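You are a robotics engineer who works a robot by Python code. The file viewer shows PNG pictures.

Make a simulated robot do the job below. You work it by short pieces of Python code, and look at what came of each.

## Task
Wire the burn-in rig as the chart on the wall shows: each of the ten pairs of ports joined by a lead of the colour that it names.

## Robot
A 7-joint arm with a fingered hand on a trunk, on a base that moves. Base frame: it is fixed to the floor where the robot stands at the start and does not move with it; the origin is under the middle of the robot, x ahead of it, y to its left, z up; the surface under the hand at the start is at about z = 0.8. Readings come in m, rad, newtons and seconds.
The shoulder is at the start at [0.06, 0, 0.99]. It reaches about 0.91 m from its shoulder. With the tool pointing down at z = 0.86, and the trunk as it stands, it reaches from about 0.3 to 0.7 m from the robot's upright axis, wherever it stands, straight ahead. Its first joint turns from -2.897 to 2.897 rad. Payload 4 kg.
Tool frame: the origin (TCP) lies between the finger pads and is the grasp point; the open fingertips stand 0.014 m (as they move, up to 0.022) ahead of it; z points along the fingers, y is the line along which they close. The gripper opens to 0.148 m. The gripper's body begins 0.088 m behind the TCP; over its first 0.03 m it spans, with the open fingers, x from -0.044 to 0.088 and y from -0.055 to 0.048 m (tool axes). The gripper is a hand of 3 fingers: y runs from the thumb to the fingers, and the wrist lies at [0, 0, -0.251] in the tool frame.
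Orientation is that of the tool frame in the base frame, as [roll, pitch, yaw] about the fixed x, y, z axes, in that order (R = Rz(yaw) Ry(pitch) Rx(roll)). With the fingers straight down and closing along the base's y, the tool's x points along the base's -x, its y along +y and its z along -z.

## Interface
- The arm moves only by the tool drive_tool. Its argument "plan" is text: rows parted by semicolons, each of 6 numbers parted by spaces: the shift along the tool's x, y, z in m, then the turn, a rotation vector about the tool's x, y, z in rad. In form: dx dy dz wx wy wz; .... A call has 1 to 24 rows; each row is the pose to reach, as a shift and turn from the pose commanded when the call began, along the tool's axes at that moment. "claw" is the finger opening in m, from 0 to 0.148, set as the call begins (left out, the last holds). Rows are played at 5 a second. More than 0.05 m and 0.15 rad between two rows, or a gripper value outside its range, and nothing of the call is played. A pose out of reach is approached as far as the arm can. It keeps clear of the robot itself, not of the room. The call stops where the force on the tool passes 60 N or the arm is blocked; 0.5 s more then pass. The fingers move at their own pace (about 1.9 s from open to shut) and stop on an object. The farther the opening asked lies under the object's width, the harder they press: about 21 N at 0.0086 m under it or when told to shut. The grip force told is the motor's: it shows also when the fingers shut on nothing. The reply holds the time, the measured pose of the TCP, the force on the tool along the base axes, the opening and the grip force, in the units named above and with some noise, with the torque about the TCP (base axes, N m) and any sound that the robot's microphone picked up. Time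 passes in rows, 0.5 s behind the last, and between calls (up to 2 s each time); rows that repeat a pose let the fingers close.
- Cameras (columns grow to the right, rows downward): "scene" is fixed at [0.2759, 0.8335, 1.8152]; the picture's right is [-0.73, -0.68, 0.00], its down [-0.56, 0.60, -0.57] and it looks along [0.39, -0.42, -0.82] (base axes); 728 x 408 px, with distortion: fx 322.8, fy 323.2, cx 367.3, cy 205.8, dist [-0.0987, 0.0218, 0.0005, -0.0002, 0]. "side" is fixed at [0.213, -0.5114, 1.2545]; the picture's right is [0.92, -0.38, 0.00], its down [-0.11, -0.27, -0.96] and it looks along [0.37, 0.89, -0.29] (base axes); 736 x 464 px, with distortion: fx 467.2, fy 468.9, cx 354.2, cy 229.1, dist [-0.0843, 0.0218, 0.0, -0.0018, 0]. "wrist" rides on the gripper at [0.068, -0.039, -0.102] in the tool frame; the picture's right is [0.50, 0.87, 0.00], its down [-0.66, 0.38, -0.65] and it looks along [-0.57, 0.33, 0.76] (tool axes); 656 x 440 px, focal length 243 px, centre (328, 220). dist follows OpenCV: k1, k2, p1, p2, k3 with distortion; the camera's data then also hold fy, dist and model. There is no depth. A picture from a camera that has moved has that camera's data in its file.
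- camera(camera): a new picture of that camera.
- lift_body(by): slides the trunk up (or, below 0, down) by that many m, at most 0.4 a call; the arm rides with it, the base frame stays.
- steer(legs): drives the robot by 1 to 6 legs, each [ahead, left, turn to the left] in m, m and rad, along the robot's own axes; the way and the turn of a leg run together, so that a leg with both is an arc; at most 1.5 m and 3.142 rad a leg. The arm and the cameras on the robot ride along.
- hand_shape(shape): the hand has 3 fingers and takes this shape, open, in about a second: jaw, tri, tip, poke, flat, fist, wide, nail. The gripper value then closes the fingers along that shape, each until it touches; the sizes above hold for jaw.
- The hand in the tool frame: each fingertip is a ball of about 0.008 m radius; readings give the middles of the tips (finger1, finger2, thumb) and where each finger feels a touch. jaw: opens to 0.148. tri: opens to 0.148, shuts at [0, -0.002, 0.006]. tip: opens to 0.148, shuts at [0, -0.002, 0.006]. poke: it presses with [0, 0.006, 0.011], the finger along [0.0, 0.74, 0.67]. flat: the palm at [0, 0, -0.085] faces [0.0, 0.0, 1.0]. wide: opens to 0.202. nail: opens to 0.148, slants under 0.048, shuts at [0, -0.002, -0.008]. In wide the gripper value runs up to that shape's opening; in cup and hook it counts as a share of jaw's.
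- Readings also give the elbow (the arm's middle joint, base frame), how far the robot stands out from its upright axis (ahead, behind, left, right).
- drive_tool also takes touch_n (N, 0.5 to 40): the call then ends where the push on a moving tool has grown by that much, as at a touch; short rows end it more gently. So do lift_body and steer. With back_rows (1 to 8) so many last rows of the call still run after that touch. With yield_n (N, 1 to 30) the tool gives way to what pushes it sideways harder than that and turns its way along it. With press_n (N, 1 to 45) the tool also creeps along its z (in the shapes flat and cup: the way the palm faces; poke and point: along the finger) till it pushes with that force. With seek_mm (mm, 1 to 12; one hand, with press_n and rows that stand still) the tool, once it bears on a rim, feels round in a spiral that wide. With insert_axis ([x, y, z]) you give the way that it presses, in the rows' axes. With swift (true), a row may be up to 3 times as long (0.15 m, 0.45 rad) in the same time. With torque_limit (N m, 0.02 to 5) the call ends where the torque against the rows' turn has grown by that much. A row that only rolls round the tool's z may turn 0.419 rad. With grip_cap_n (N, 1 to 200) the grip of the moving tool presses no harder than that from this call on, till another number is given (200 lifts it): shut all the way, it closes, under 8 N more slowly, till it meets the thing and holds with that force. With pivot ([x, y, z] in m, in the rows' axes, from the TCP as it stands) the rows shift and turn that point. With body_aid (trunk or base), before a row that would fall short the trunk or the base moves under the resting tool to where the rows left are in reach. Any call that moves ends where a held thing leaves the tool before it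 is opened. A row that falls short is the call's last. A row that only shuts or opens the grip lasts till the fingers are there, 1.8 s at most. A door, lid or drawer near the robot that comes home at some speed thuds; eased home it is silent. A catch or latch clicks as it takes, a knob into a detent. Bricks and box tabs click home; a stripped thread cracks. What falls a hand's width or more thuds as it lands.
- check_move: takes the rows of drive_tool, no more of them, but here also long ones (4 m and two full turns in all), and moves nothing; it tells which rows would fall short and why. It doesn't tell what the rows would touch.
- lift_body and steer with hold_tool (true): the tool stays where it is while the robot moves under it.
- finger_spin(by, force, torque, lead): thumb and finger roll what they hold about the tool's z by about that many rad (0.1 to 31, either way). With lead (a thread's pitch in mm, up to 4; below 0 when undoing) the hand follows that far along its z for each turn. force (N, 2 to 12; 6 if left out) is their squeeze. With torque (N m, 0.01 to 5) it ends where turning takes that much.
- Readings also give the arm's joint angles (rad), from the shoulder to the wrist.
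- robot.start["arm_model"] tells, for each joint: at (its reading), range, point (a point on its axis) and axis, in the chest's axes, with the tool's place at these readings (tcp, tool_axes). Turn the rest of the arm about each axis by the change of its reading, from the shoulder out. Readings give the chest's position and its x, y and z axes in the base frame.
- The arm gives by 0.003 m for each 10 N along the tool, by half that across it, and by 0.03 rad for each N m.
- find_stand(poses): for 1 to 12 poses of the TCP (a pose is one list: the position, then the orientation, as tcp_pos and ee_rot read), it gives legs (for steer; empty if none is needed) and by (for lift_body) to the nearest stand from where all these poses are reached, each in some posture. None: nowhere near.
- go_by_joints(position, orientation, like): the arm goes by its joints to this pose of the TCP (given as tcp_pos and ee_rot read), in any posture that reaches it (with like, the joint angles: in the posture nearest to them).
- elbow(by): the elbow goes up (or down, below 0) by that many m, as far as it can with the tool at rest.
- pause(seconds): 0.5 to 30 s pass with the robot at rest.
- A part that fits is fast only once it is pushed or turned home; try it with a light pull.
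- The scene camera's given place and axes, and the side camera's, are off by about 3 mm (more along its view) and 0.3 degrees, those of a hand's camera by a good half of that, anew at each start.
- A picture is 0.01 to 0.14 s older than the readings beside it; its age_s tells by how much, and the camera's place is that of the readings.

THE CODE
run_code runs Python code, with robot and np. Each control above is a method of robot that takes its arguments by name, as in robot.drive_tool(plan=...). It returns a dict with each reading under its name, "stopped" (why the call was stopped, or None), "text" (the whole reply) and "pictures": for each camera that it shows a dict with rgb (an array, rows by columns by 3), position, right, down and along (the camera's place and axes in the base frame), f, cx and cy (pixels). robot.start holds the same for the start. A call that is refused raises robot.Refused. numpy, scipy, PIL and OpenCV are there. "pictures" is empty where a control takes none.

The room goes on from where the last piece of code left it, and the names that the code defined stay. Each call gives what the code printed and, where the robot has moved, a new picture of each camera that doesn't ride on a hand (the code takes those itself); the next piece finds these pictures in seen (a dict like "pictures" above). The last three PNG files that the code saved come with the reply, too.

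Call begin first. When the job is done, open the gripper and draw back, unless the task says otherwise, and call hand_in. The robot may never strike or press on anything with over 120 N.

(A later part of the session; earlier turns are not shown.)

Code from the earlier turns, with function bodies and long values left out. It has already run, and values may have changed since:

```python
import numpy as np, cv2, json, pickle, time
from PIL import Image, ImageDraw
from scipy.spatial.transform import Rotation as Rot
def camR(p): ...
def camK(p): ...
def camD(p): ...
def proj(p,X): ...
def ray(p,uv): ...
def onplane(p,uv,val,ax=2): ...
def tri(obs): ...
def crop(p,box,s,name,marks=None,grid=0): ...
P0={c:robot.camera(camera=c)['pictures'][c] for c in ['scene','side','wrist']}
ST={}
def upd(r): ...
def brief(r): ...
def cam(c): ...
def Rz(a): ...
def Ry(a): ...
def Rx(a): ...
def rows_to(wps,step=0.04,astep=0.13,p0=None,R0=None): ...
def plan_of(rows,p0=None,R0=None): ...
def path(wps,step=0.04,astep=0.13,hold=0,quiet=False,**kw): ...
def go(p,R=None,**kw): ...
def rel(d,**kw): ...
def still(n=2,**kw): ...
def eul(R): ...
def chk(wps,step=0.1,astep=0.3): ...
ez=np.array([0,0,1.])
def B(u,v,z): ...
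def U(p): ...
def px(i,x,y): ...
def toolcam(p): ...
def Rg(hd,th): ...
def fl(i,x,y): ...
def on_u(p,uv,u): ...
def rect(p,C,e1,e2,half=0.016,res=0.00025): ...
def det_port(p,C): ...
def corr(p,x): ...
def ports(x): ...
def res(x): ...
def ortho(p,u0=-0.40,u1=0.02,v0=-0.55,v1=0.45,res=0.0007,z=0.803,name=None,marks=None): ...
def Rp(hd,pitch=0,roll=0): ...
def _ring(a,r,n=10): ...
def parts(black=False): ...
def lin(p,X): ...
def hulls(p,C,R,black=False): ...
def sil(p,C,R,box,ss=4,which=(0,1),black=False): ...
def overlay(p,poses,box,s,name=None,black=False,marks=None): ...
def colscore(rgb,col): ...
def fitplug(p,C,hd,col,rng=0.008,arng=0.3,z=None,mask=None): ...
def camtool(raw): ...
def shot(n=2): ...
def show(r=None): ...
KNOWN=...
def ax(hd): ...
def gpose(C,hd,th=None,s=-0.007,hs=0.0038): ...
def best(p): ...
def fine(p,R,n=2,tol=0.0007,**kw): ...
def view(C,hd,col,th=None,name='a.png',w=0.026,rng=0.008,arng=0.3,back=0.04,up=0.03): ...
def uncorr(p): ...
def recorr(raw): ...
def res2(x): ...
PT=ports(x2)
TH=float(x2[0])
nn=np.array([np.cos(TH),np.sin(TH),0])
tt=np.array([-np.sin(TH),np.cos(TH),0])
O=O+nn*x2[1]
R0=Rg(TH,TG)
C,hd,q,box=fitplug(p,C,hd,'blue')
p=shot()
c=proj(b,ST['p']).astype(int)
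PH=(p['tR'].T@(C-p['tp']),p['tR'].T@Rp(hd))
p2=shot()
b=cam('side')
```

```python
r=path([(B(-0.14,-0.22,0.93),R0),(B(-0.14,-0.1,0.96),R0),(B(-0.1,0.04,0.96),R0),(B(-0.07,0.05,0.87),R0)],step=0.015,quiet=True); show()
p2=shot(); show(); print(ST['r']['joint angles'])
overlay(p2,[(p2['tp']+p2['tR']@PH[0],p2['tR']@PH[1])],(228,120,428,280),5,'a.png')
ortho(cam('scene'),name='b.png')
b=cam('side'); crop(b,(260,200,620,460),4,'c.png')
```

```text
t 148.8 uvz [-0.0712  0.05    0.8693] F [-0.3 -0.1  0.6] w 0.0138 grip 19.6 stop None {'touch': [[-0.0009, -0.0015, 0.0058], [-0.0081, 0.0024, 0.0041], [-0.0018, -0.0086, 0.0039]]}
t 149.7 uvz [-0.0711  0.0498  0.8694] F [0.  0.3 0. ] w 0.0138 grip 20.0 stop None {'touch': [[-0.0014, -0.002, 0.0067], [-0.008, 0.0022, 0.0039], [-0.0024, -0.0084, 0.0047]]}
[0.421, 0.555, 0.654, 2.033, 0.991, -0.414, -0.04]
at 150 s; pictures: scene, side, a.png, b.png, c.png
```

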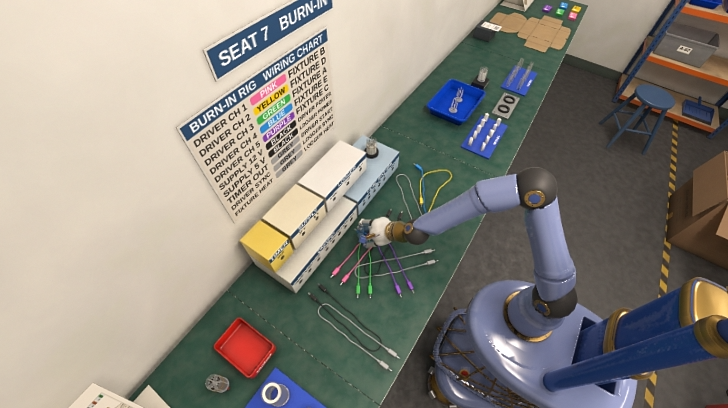

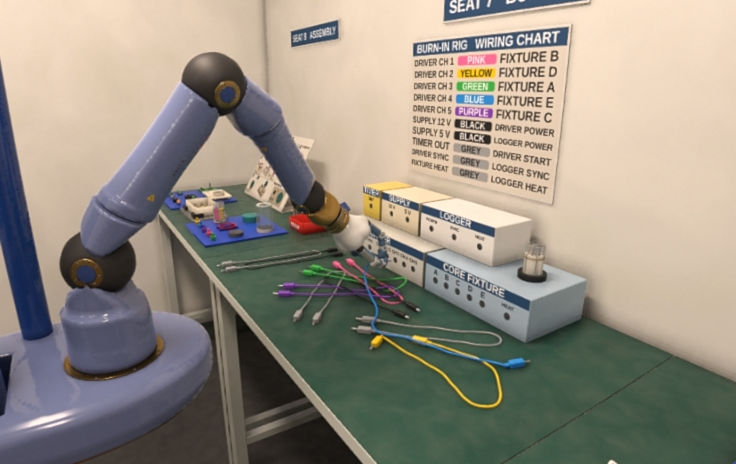

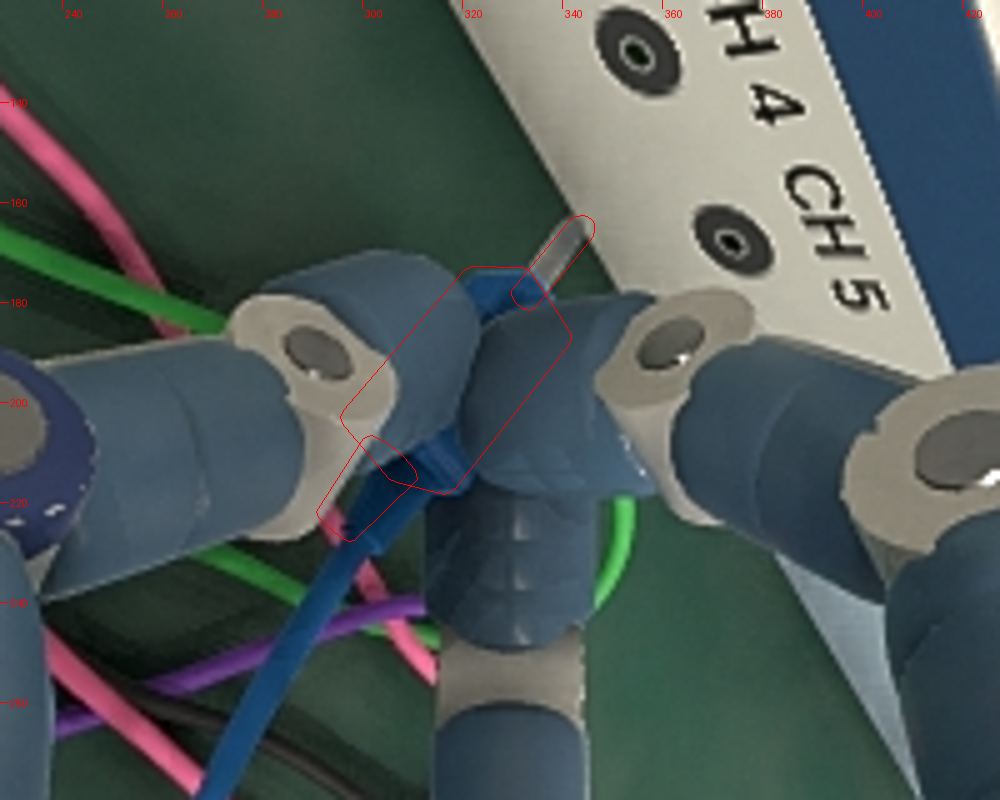

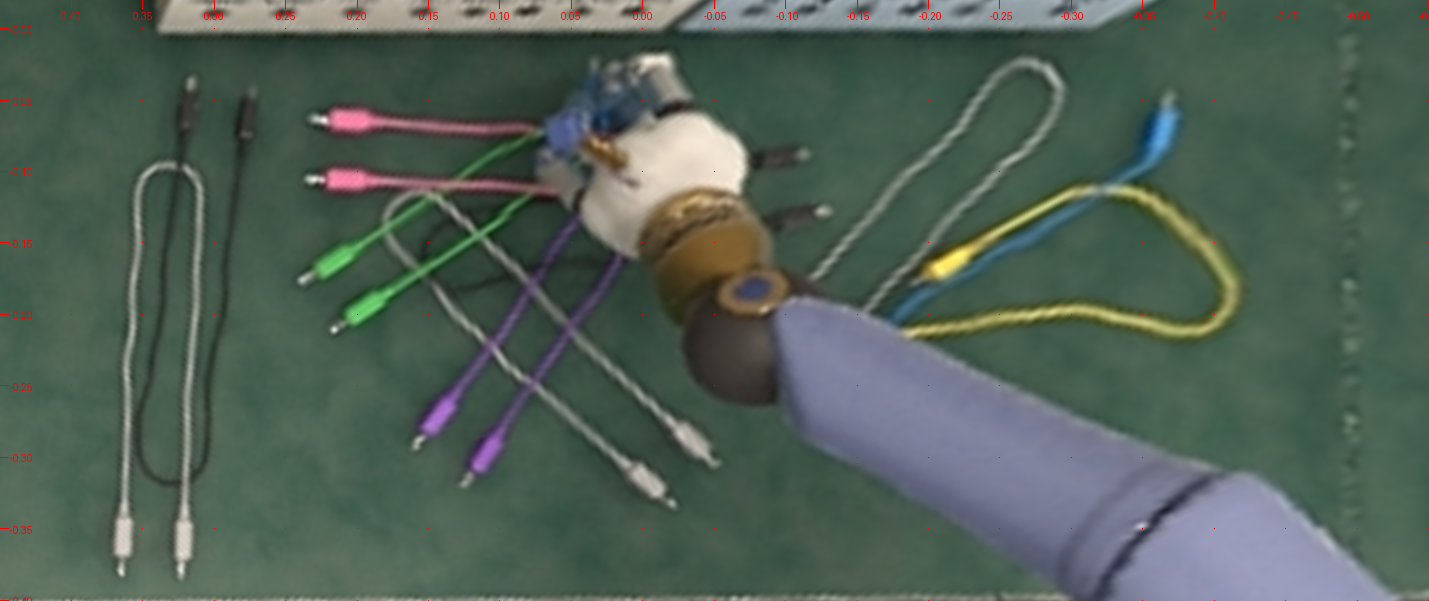

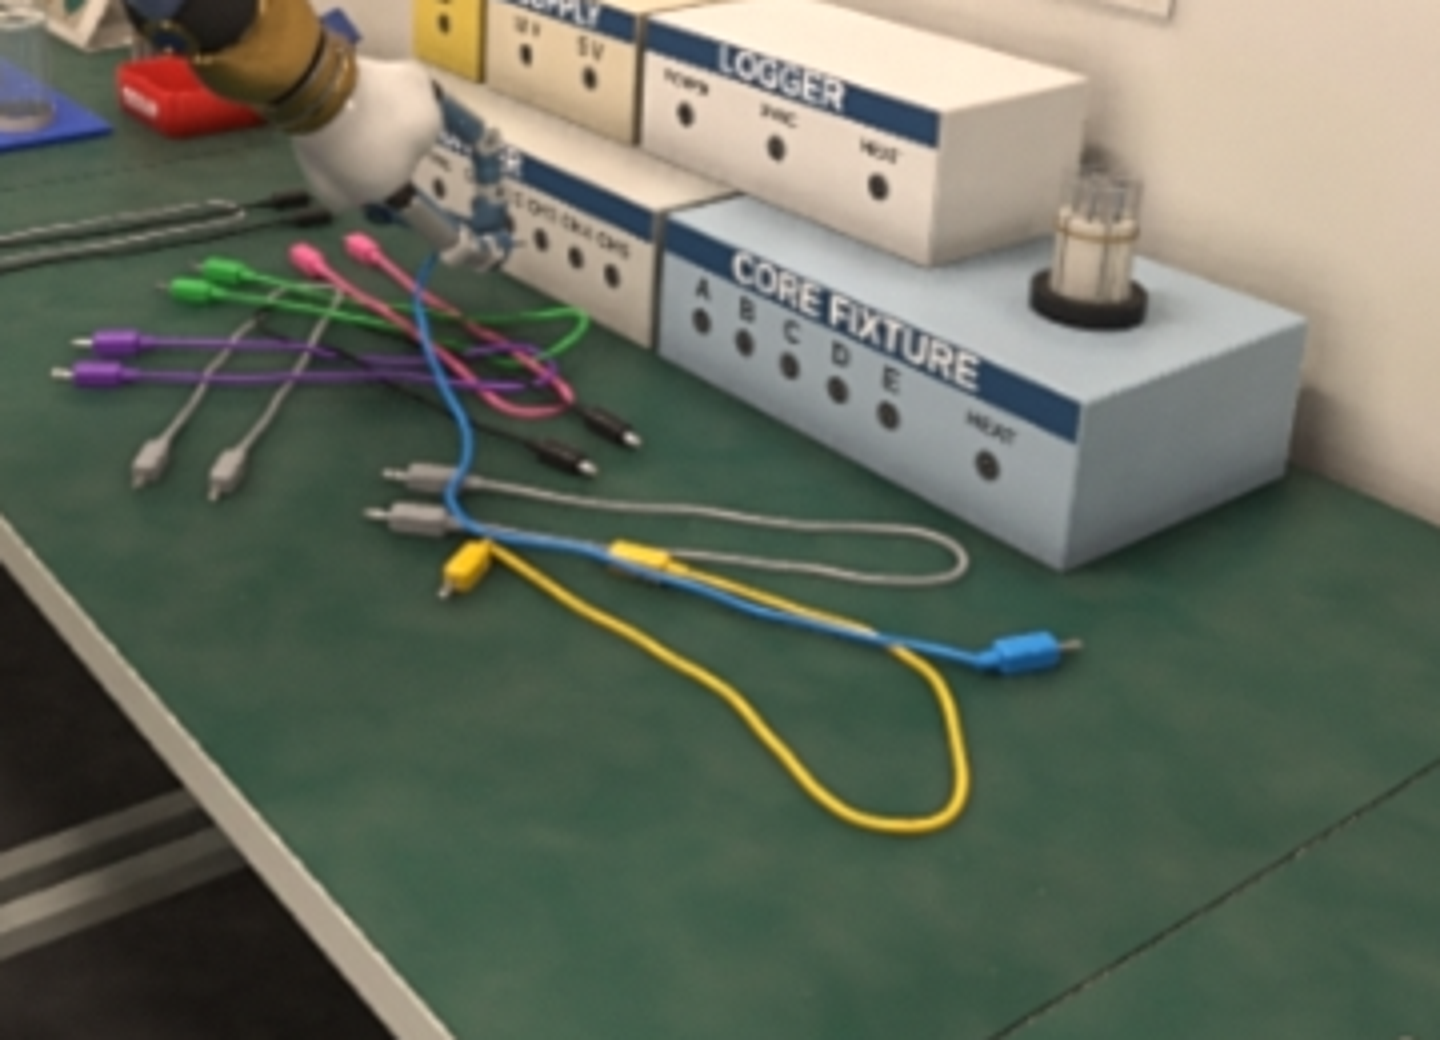

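```python
lib8=r'''
from scipy.optimize import least_squares
def tcam(p):
    q=dict(p); R=p['tR']; q['position']=R.T@(p['position']-p['tp'])
    for k in['right','down','along']: q[k]=R.T@p[k]
    return q
def nomPH(th=None):
    G,R=gpose(np.zeros(3),0,th); return R.T@(-G),R.T
def inhand(p,tip,rear,PH0,black=False):
    q=tcam(p); L=0.013+(0.011 if black else 0.014)
    def mk(x):
        R=PH0[1]@Rp(x[3],x[4]); piv=PH0[0]+PH0[1]@(np.array([-0.007,0,0.004])+x[:3]); return piv-R@np.array([-0.007,0,0.004]),R
    def f(x):
        C,R=mk(x); uv=lin(q,np.array([C+R[:,0]*(L-0.0008),C-R[:,0]*0.023]))
        return np.r_[(uv[0]-tip)/0.5,(uv[1]-rear)/1.0 if rear is not None else [0,0],x/np.array([.002,.001,.0007,.04,.12])]
    s=least_squares(f,np.zeros(5),x_scale=[.001]*3+[.03]*2); print('inhand mm',s.x[:3]*1e3,'yaw,pitch deg',np.degrees(s.x[3:]),'res',s.fun[:4].round(1))
    return mk(s.x)
def tool_for(tipw,PH,black=False,pitch=0.0,yaw=0.0):
    L=0.013+(0.011 if black else 0.014)
    R=Rp(TH+yaw,pitch)@PH[1].T; return tipw-R@(PH[0]+PH[1][:,0]*L),R
def tipnow(p,PH,black=False):
    L=0.013+(0.011 if black else 0.014); return p['tp']+p['tR']@(PH[0]+PH[1][:,0]*L)
def ov(p,PH,name='a.png',black=False,port=None,box=(258,130,398,250),s=7):
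    return overlay(p,[(p['tp']+p['tR']@PH[0],p['tR']@PH[1])],box,s,name,black=black,marks=None if port is None else proj(p,PT[port]))
'''
open('lib8.py','w').write(lib8); exec(lib8)
N=nomPH(); print(N[1].T@(PH[0]-N[0])*1000, Rot.from_matrix(N[1].T@PH[1]).as_rotvec())
PH1=inhand(p2,np.array([342.3,163.2]),np.array([300,228.5]),PH)
G,R=tool_for(PT['CH4']-0.006*nn,PH1)
go(G-0.015*nn,R,step=0.02,quiet=True); fine(G,R,step=0.01); show()
p3=shot(); print((U(tipnow(p3,PH1))-U(PT['CH4']))*1000); ov(p3,PH1,port='CH4')
b=cam('side');c=proj(b,ST['p']).astype(int)
crop(b,(c[0]-40,c[1]-40,c[0]+40,c[1]+30),10,'b.png')
```

```text
[-0.7535  1.3803  1.2082] [-0.0008  0.0035  0.0078]
inhand mm [ 0.6338 -1.3758  0.6388] yaw,pitch deg [ 3.995  -3.4377] res [-0.1  0.3 -0.7 -1. ]
t 153.6 uvz [-0.0388  0.0519  0.8444] F [ 0.  -0.4 -0.1] w 0.0139 grip 20.4 stop None {'touch': [[-0.0012, -0.0021, 0.0047], [-0.0072, 0.0022, 0.0031], [-0.0022, -0.0081, 0.0043]]}
[-4.7628  0.2535 -2.3181]
at 154 s; pictures: scene, side, a.png, b.png
```

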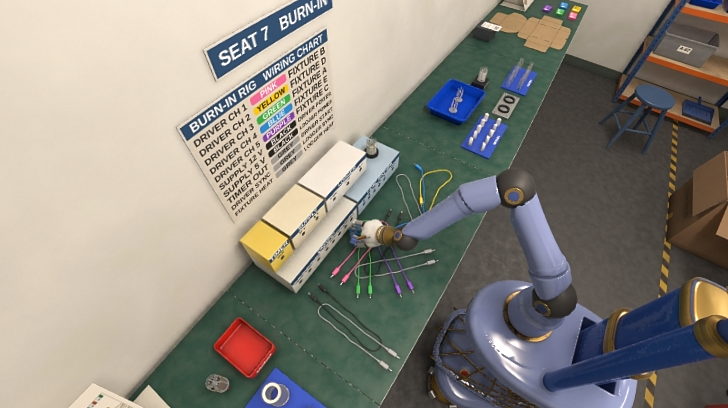

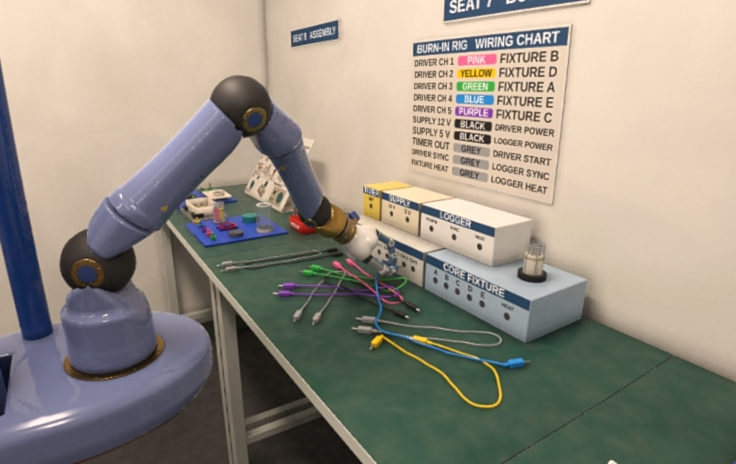

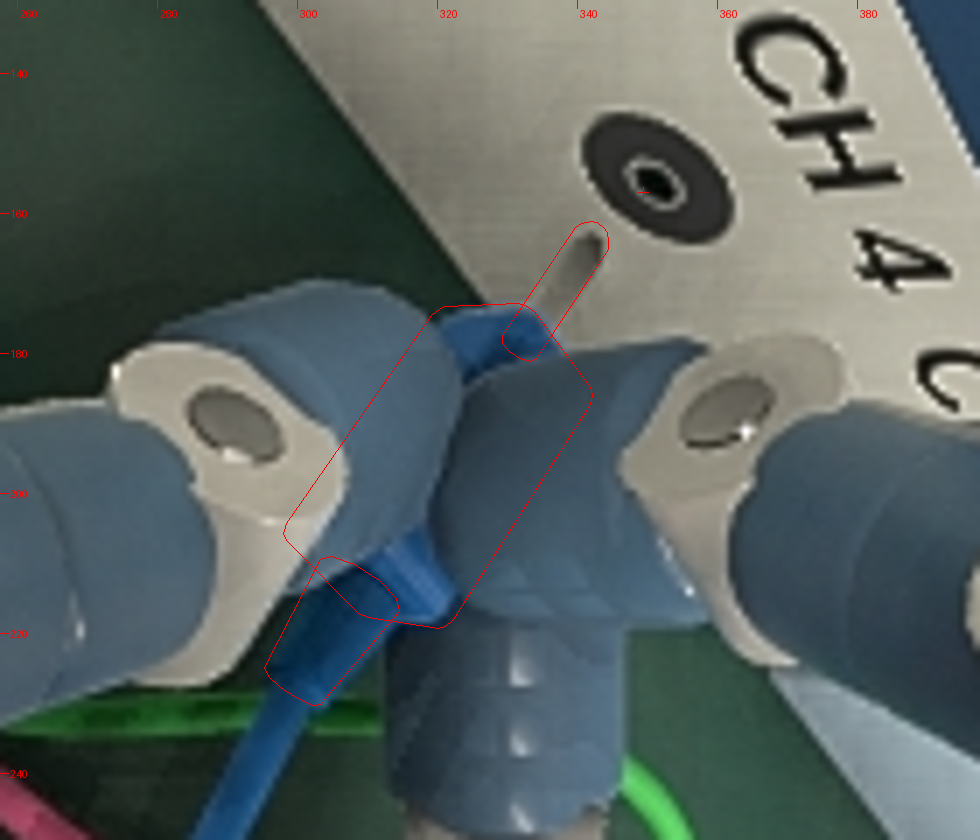

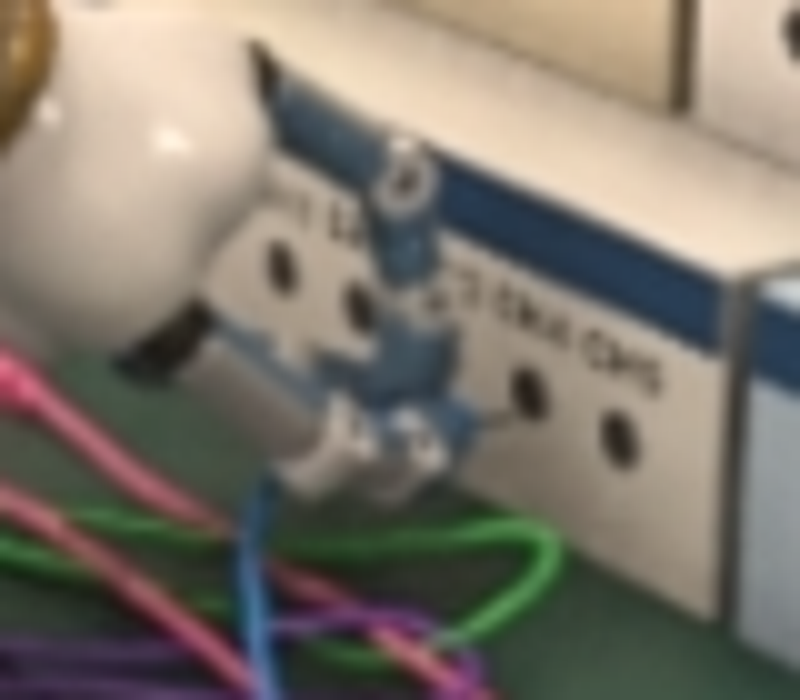

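```python
from scipy import ndimage as ni
def det_far(p,C,r=5):
    uv=proj(p,C); G=p['rgb'].astype(float).mean(2)
    x0,y0=int(round(uv[0])),int(round(uv[1])); g=ni.gaussian_filter(G,1.0)[y0-r:y0+r+1,x0-r:x0+r+1]
    iy,ix=np.unravel_index(g.argmin(),g.shape); x0+=ix-r;y0+=iy-r
    w=G[y0-4:y0+5,x0-4:x0+5]; bg=np.percentile(w,85); W_=np.clip((bg-w)/(bg-w.min())-0.3,0,1); yy,xx=np.mgrid[-4:5,-4:5]; W_*=(xx**2+yy**2<=20)
    return np.array([x0+(W_*xx).sum()/W_.sum(),y0+(W_*yy).sum()/W_.sum()])
D=P0['side']; so=[(k,det_far(D,PT[k],3)) for k in PT]
f=lambda x:np.r_[np.ravel([(proj(corr(D,x),PT[k])-uv)/.15 for k,uv in so]),x/np.array([.003,.003,.006,.005,.005,.005])]
s=least_squares(f,np.zeros(6),loss='soft_l1',x_scale=1e-3); XS=s.x; print(XS,(s.fun[:40]*.15).round(2))
lib9=r'''
def side(): return corr(cam('side'),XS)
def portoff(p,k):
    C=PT[k]; im,g=rect(p,C,-tt,-ez,half=0.014); G=im.astype(np.float32).mean(2)
    n=71; yy,xx=np.mgrid[:n,:n]-n//2; r=np.hypot(xx,yy)*.25
    T=np.where(r<7.2,-1.,1.)*((r>4.2)&(r<8.9)); T=(T).astype(np.float32); T[T>0]*=(-T[T<0].sum()/T[T>0].sum())
    hi=np.percentile(G,85); S_=cv2.matchTemplate(np.clip(G,70,max(hi*.85,100)).astype(np.float32),T,cv2.TM_CCORR)
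    iy,ix=np.unravel_index(S_.argmax(),S_.shape)
    return g[ix+n//2]*-tt+g[iy+n//2]*-ez
def sideov(p,PH,name='b.png',black=False,d=0):
    b=side(); C=p['tp']+p['tR']@PH[0]-d; c=proj(b,C).astype(int); box=(c[0]-25,c[1]-20,c[0]+30,c[1]+20)
    i1=overlay(b,[(C,p['tR']@PH[1])],box,12,None,black=black); i0=crop(b,box,12,None)
    Image.fromarray(np.hstack([np.array(i0),np.array(i1)])).save(name)
def align(k,PH,stand=0.003,black=False,n=3,tol=0.0006):
    for i in range(n):
        p=shot(); d=portoff(p,k); e=tipnow(p,PH,black)-(PT[k]+d-stand*nn)
        print('port seen off',(U(O+d)*1e3).round(1),'tip err',(U(O+e)*1e3).round(1))
        if np.linalg.norm(e-(e@nn)*nn)<tol and abs(e@nn)<0.002 or i==n-1: break
        dl=ST['R'].T@(-e); upd(robot.drive_tool(plan='%.5f %.5f %.5f 0 0 0'%tuple(dl)))
    return p,d
'''
open('lib9.py','w').write(lib9); exec(lib9)
p3,d=align('CH4',PH1,0.004)
ov(p3,PH1,port='CH4'); sideov(p3,PH1,d=d)
```

```text
[ 0.0019 -0.0009 -0.0002 -0.0045  0.0008 -0.0003] [-0.06 -0.07  0.01  0.05 -0.05 -0.05 -0.05  0.01 -0.04 -0.08 -0.    0.08 -0.02 -0.    0.04  0.02  0.02  0.04  0.07  0.01 -0.   -0.09  0.02 -0.01 -0.03  0.01
 -0.01 -0.01  0.08  0.04  0.09  0.09 -0.01 -0.   -0.04 -0.05 -0.01  0.07  0.02 -0.04]
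port seen off [0.  1.1 2.4] tip err [-0.8 -0.9 -4.7]
port seen off [-0.  -0.4 -0.1] tip err [-1.3  0.6  1.5]
port seen off [ 0.  -0.6  0.9] tip err [-0.3 -0.3  0.8]
at 159 s; pictures: scene, side, a.png, b.png
```

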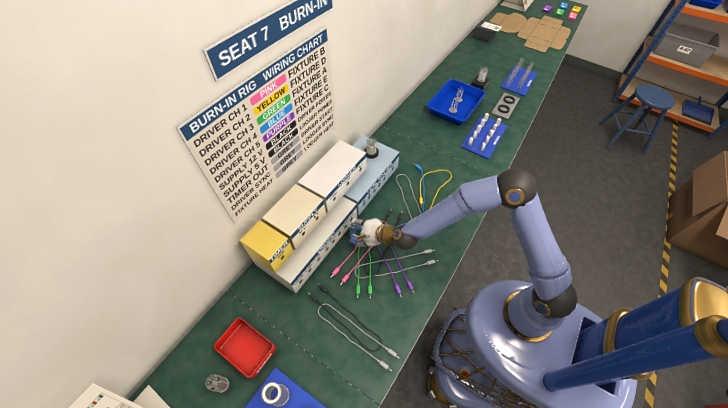

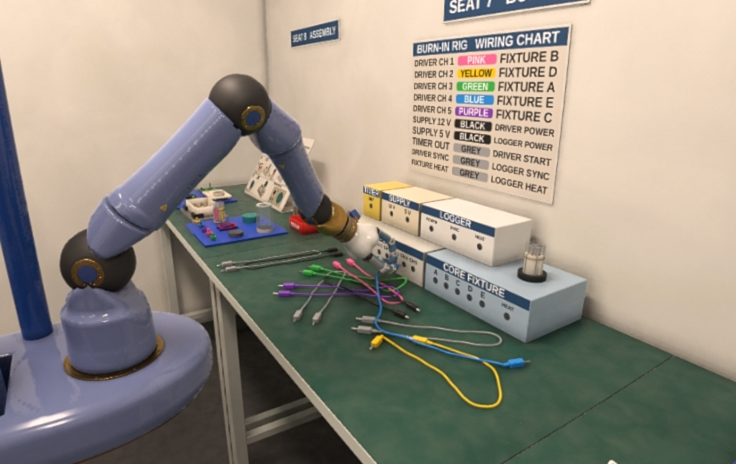

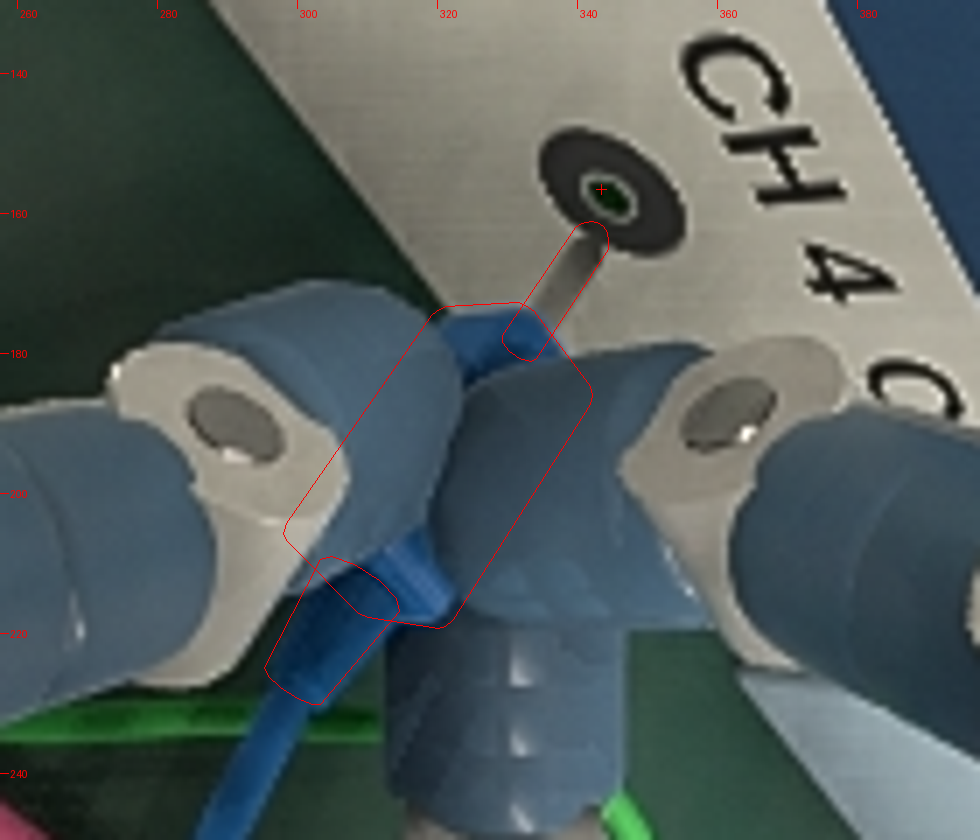

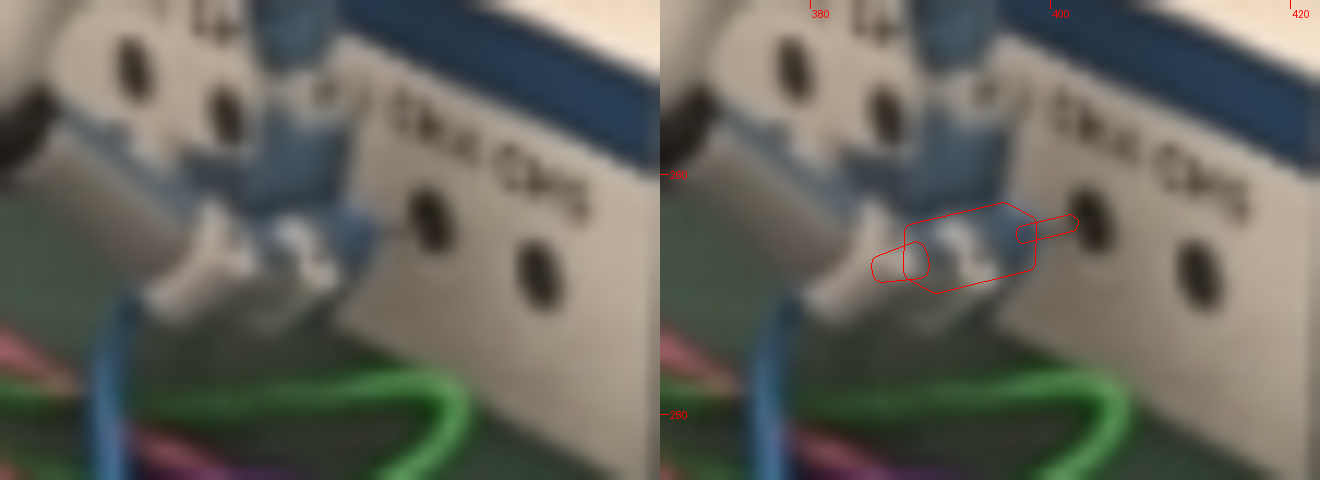

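```python
def step(d,n=1,**kw):
    dl=ST['R'].T@np.array(d,float)
    return upd(robot.drive_tool(plan=';'.join('%.5f %.5f %.5f 0 0 0'%tuple(dl*(i+1)/n) for i in range(n)),**kw))
def show(r=None):
    r=ST['r'] if r is None else r
    print('t',r['time'],'uvz',U(r['tcp_pos']),'F',np.round([np.dot(r.get('mean force',r['contact_force']),a) for a in (nn,tt,ez)],1),'w',r['width'],'grip',r['finger_force'],'stop',(r['stopped'] or '')[:70],{k:v for k,v in r.items() if k not in KNOWN and not k.startswith('stopped') and k!='touch'},'touch',[int(t is not None) for t in r.get('touch',[])])
for i in range(3):
    r=step(nn*0.003,3,touch_n=5); show()
    if r['stopped']: break
p4=shot(); show(); print((U(tipnow(p4,PH1))-U(PT['CH4']))*1000); ov(p4,PH1,port='CH4'); sideov(p4,PH1)
```

```text
t 159.7 uvz [-0.036   0.0533  0.8493] F [ 0.3 -0.1 -0.2] w 0.0141 grip 19.9 stop  {} touch [1, 1, 1]
t 160.8 uvz [-0.0333  0.0518  0.8485] F [-0.6  1.4  0. ] w 0.014 grip 20.1 stop  {} touch [1, 1, 1]
t 161.9 uvz [-0.0304  0.0536  0.8492] F [-2.8  0.4  1.3] w 0.0136 grip 19.8 stop  {} touch [1, 1, 1]
t 162.8 uvz [-0.0304  0.0536  0.8492] F [-3.  0.  1.] w 0.0136 grip 20.2 stop  {} touch [1, 1, 1]
[2.8952 2.5583 0.9265]
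at 163 s; pictures: scene, side, a.png, b.png
```

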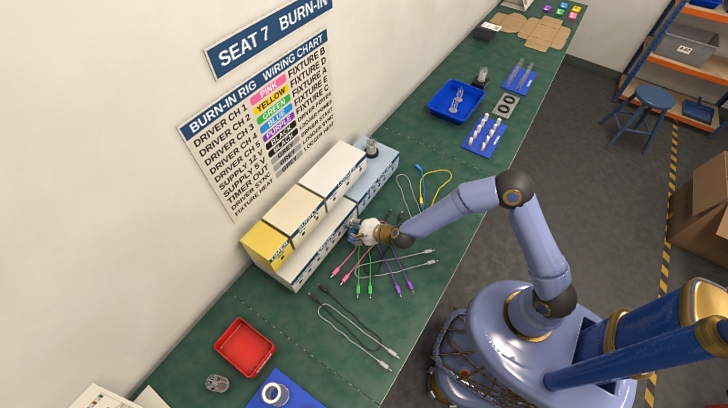

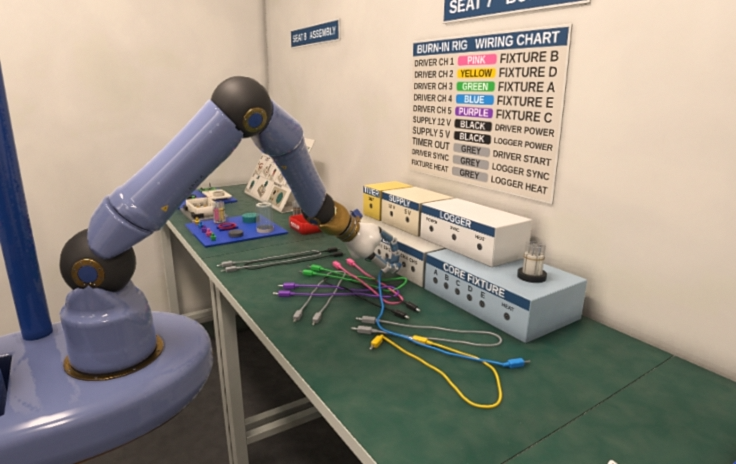

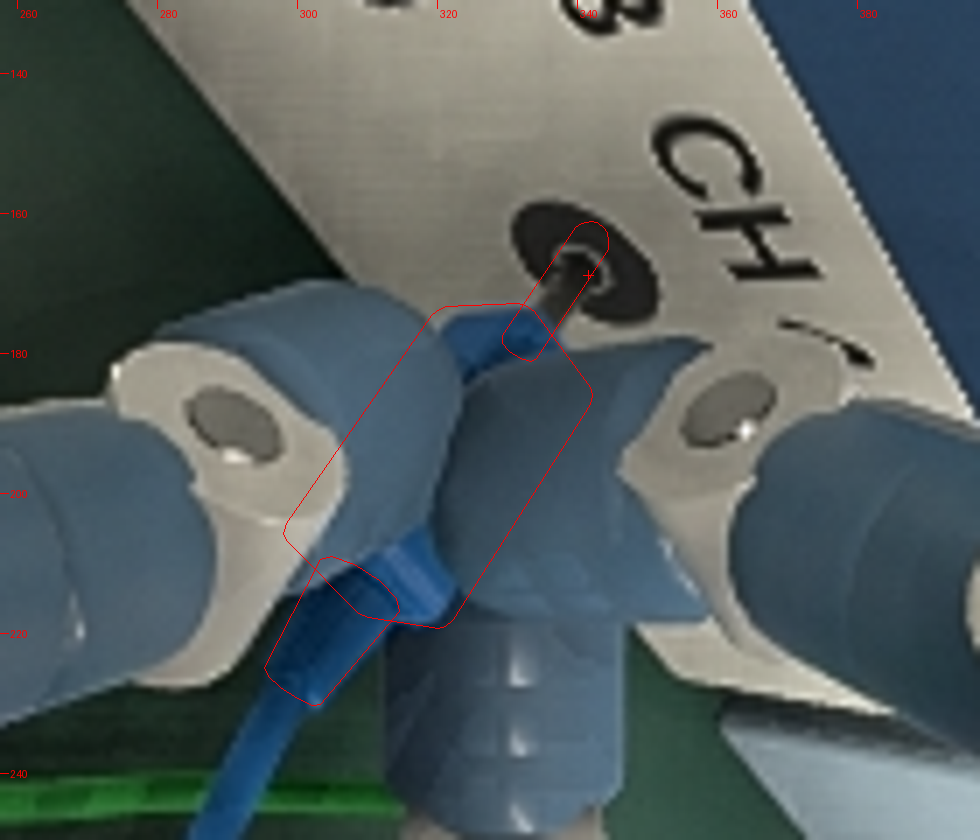

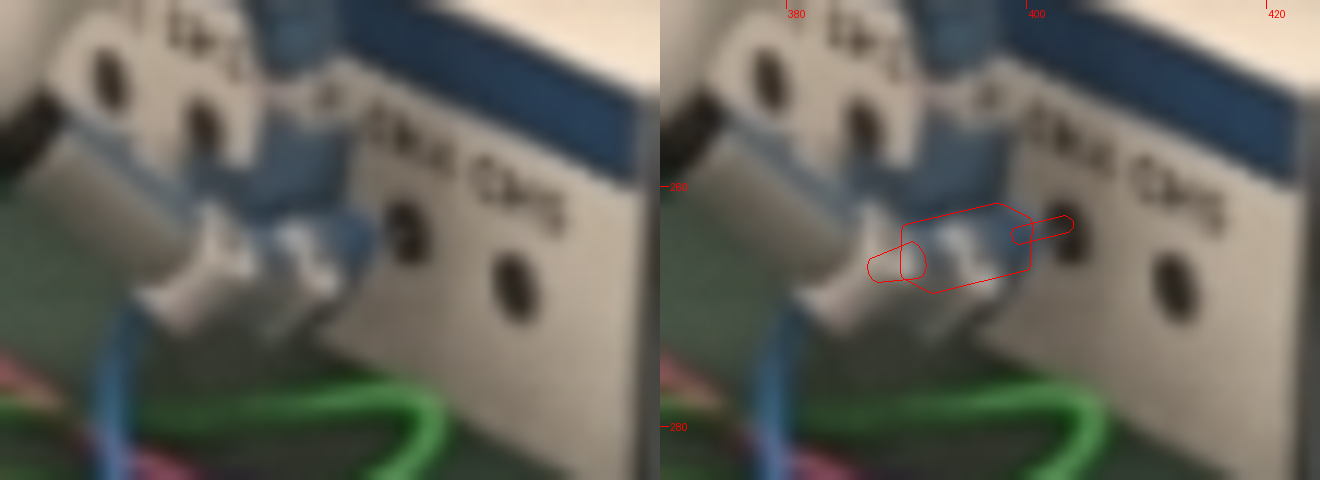

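```python
def Fn(): return -np.dot(ST['r'].get('mean force',ST['r']['contact_force']),nn)
for i in range(8):
    r=step(nn*0.002,2,touch_n=8); show()
    if r['stopped'] or Fn()>13: break
p4=shot(); show(); print((U(tipnow(p4,PH1))-U(PT['CH4']))*1000); ov(p4,PH1,port='CH4'); sideov(p4,PH1)
```

```text
t 163.7 uvz [-0.0286  0.0525  0.8489] F [-3.8  0.6  0.9] w 0.0142 grip 19.7 stop  {} touch [1, 1, 1]
t 164.6 uvz [-0.0268  0.0512  0.8505] F [-3.3  1.5  0.8] w 0.0143 grip 20.0 stop  {} touch [1, 1, 1]
t 165.5 uvz [-0.0265  0.0514  0.8507] F [-7.4  0.4  1. ] w 0.0145 grip 19.9 stop  {} touch [1, 1, 1]
t 166.4 uvz [-0.025   0.051   0.8505] F [-12.7   0.5  -0.4] w 0.0146 grip 19.5 stop  {} touch [1, 1, 1]
t 167.3 uvz [-0.0247  0.0524  0.8501] F [-15.2   0.2   2.1] w 0.0149 grip 19.9 stop  {} touch [1, 1, 1]
t 168.2 uvz [-0.0246  0.0524  0.8502] F [-15.8  -0.4   1.1] w 0.0148 grip 19.9 stop  {} touch [1, 1, 1]
[8.8363 0.4559 1.4669]
at 168 s; pictures: scene, side, a.png, b.png
```

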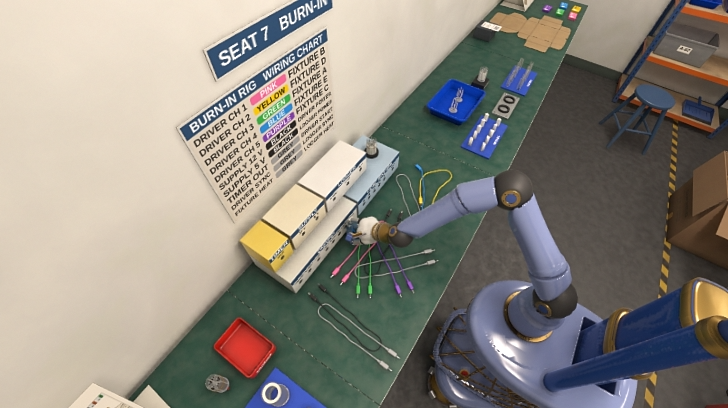

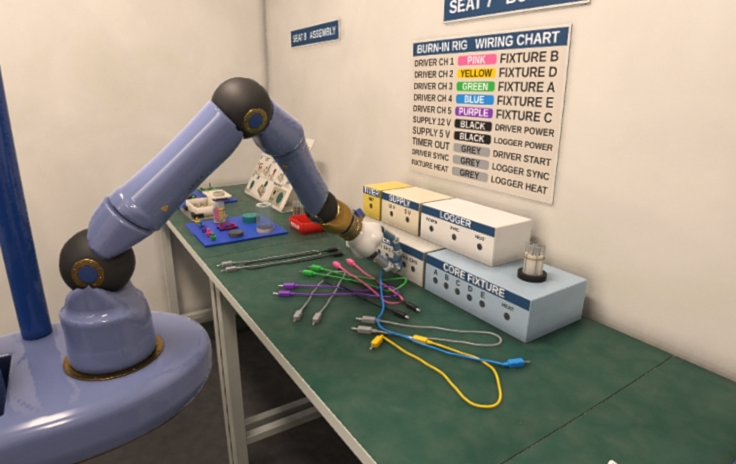

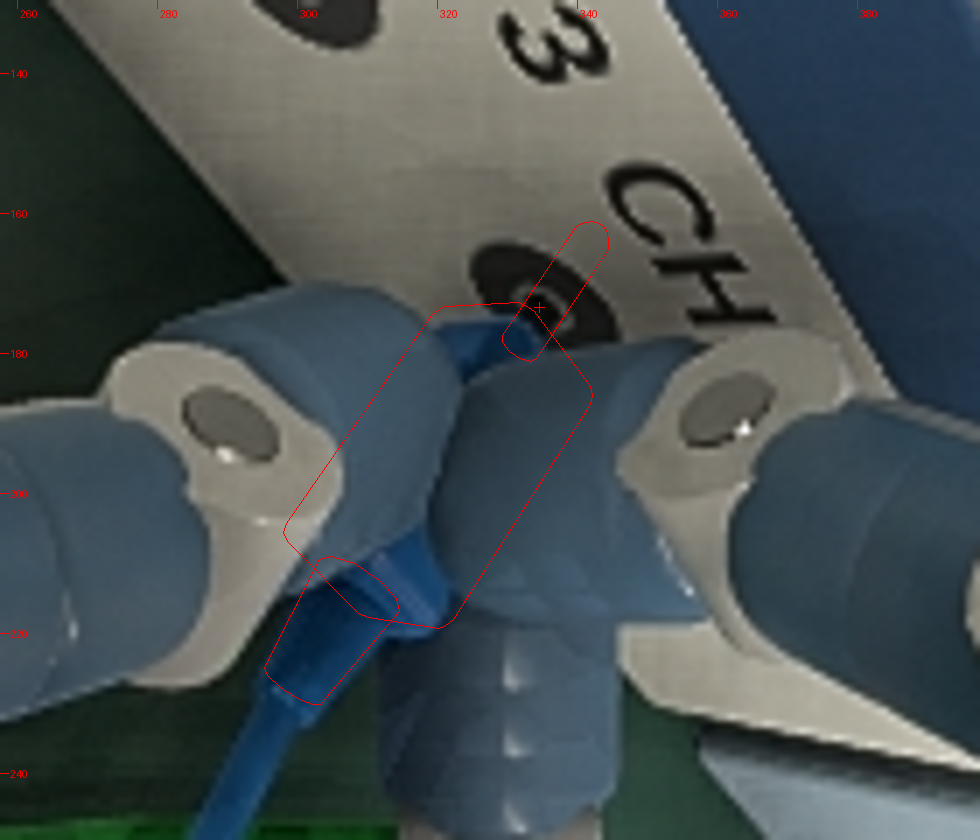

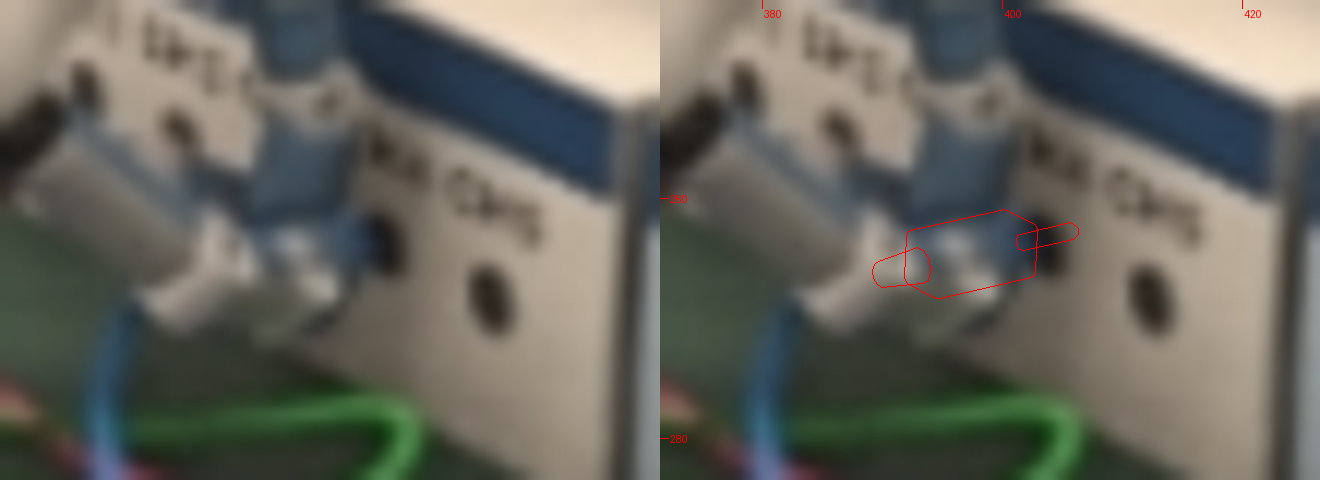

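```python
for i in range(3):
    r=upd(robot.pause(seconds=0.6)); T=np.array(r['wrist_torque']); print(r['contact_force'],[T@nn,T@tt,T[2]],r['touch'],r['fingertips'])
print(r['text'])
```

```text
[-15.2, -2.8, 0.7] [np.float64(0.020890023788145567), np.float64(0.12831058766185555), np.float64(-0.03)] [[0.0, -0.0033, 0.0074], [-0.0086, 0.0018, 0.003], [-0.0015, -0.0086, 0.0041]] [[0.0022, 0.0013, -0.0004], [-0.0113, 0.0059, 0.0034], [0.0002, -0.012, 0.0033]]
[-14.5, -3.1, 0.9] [np.float64(-0.008720111826128786), np.float64(0.13313136238219683), np.float64(0.07)] [[-0.0002, -0.003, 0.0069], [-0.009, 0.0012, 0.0039], [-0.0017, -0.0081, 0.005]] [[0.0022, 0.0013, -0.0004], [-0.0113, 0.0059, 0.0034], [0.0002, -0.012, 0.0033]]
[-14.5, -2.8, 1.0] [np.float64(-0.020197081937667335), np.float64(0.12486824208421912), np.float64(0.03)] [[-0.0003, -0.0028, 0.0077], [-0.0097, 0.0019, 0.0035], [-0.0022, -0.0078, 0.004]] [[0.0022, 0.0013, -0.0004], [-0.0113, 0.0059, 0.0034], [0.0002, -0.012, 0.0033]]
time: 170.0
tcp_pos: [0.718, 0.4388, 0.8502]
ee_rot: [2.592, -0.741, 0.821]
contact_force: [-14.5, -2.8, 1.0]
mean force: [-14.95, -3.08, 0.41]
wrist_torque: [-0.04, 0.12, 0.03]
width: 0.0148
finger_force: 19.5
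shape: jaw
fingertips: [[0.0022, 0.0013, -0.0004], [-0.0113, 0.0059, 0.0034], [0.0002, -0.012, 0.0033]]
touch: [[-0.0003, -0.0028, 0.0077], [-0.0097, 0.0019, 0.0035], [-0.0022, -0.0078, 0.004]]
joint angles: [0.351, 0.719, 0.639, 1.878, 0.967, -0.541, -0.021]
elbow: [0.3418, 0.2624, 1.2282]
trunk travel left (down, up): [-0.425, 0.165]
robot x, y, heading: [0.0412, 0.2753, 0.175]
stands out: [0.714, 0.325, 0.34, 0.299]
chest position: [0.038, 0.2726, 0.9889]
chest axes: [[0.985, 0.1728, 0.0012], [-0.1728, 0.985, 0.0], [-0.0012, -0.0002, 1.0]]
at 170 s; pictures: scene, side
```

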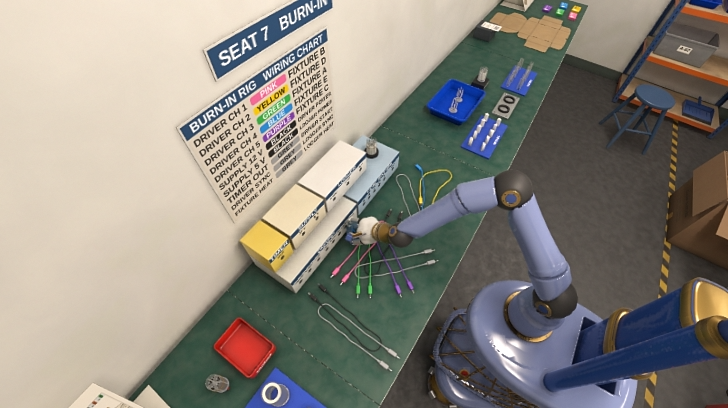

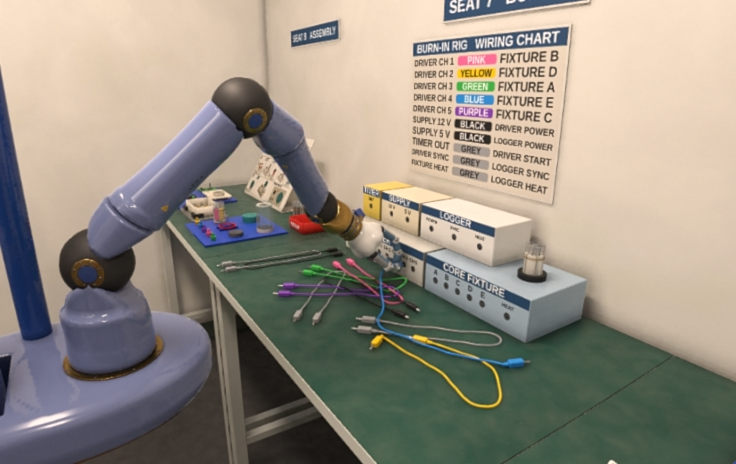

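```python
def rock(piv,w,n=2,hold=2,**kw):
    Rt=ST['R']; rows=[]
    for i in list(range(1,n+1))+[n]*hold:
        Q=Rot.from_rotvec(np.array(w)*i/n).as_matrix(); d=(piv+Q@(ST['p']-piv))-ST['p']
        rows.append(' '.join('%.5f'%v for v in np.r_[Rt.T@d,Rt.T@np.array(w)*i/n]))
    return upd(robot.drive_tool(plan=';'.join(rows),**kw))
def tq(): T=np.array(ST['r']['wrist_torque']); return np.round([T@nn,T@tt,T[2]],2)
for w in [-tt*0.04,tt*0.08,-tt*0.04,ez*0.04,-ez*0.08,ez*0.04]:
    rock(PT['CH4'],w); show(); print('   tq',tq())
p4=shot(); print((U(tipnow(p4,PH1))-U(PT['CH4']))*1000); ov(p4,PH1,port='CH4')
```

```text
t 171.3 uvz [-0.0246  0.0523  0.8496] F [-13.8  -0.3   1. ] w 0.0148 grip 20.1 stop  {} touch [1, 1, 1]
   tq [-0.01  0.12  0.07]
t 172.6 uvz [-0.0246  0.0526  0.849 ] F [-13.7  -0.9  -0.3] w 0.0149 grip 20.0 stop  {} touch [1, 1, 1]
   tq [-0.01  0.1   0.04]
t 173.9 uvz [-0.025   0.0528  0.8485] F [-13.1  -1.4   1.6] w 0.0148 grip 20.9 stop  {} touch [1, 1, 1]
   tq [-0.04  0.06  0.03]
t 175.2 uvz [-0.0245  0.0521  0.8487] F [-12.9  -0.9   0.1] w 0.0148 grip 20.0 stop  {} touch [1, 1, 1]
   tq [-0.02  0.08  0.01]
t 176.5 uvz [-0.0235  0.0524  0.8511] F [-12.3  -1.7   0.6] w 0.0149 grip 19.8 stop  {} touch [1, 1, 1]
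   tq [-0.04  0.09  0.1 ]
t 177.8 uvz [-0.0233  0.0523  0.851 ] F [-13.1  -1.3   0.8] w 0.0149 grip 20.4 stop  {} touch [1, 1, 1]
   tq [-0.02  0.08 -0.02]
[10.8153  0.8321  1.9666]
at 179 s; pictures: scene, side, a.png
```

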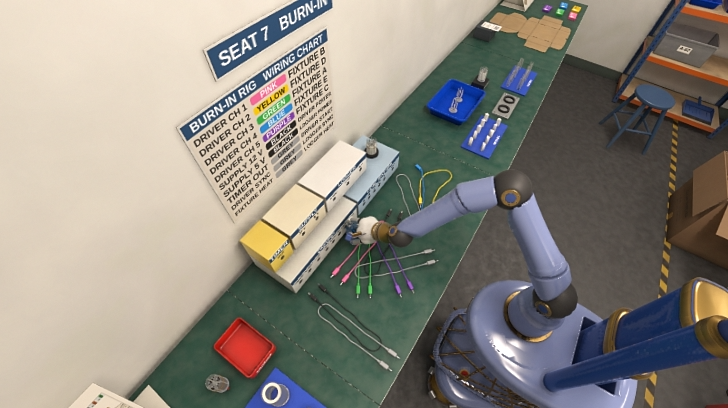

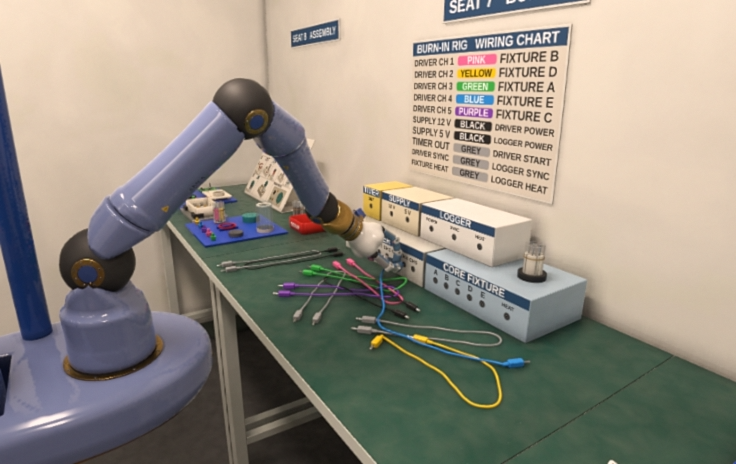

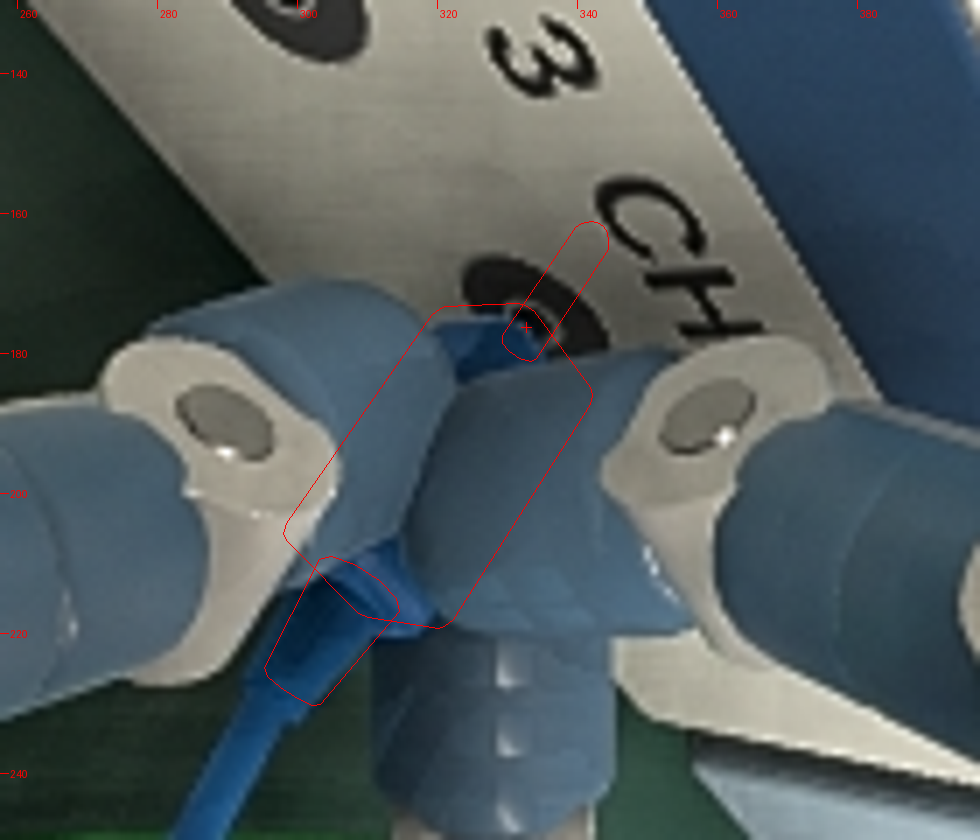

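```python
for i in range(6):
    r=step(nn*0.0015,2,touch_n=8); show(); print('   tq',tq())
    if r['stopped'] or Fn()>20: break
p4=shot(); show(); print((U(tipnow(p4,PH1))-U(PT['CH4']))*1000); ov(p4,PH1,port='CH4'); sideov(p4,PH1)
```

```text
t 179.6 uvz [-0.023   0.0524  0.8511] F [-15.1  -1.9   0.8] w 0.0152 grip 19.9 stop  {} touch [1, 1, 1]
   tq [-0.01  0.11  0.02]
t 180.2 uvz [-0.0229  0.0521  0.8503] F [-18.2  -0.8   0.9] w 0.0154 grip 20.6 stop  {} touch [1, 1, 1]
   tq [-0.02  0.09  0.03]
t 180.9 uvz [-0.0222  0.0518  0.8502] F [-19.2  -0.4   2.1] w 0.0154 grip 19.9 stop  {} touch [1, 1, 1]
   tq [-0.01  0.11  0.01]
t 181.8 uvz [-0.0176  0.0518  0.8515] F [-15.3  -0.1   0.8] w 0.0153 grip 19.9 stop  {'heard': 'snap'} touch [1, 1, 1]
   tq [0.01 0.12 0.01]
t 182.4 uvz [-0.0175  0.0519  0.8516] F [-15.5  -0.1   0. ] w 0.0153 grip 20.1 stop  {} touch [1, 1, 1]
   tq [0.03 0.09 0.02]
t 183.1 uvz [-0.0178  0.0516  0.8502] F [-18.3  -1.6  -0.2] w 0.0154 grip 20.1 stop  {} touch [1, 1, 1]
   tq [-0.   0.1  0. ]
t 183.5 uvz [-0.0174  0.0517  0.8503] F [-17.7  -0.9  -0.2] w 0.0154 grip 20.3 stop  {} touch [1, 1, 1]
[16.7591  0.9671  1.1779]
at 184 s; pictures: scene, side, a.png, b.png
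```

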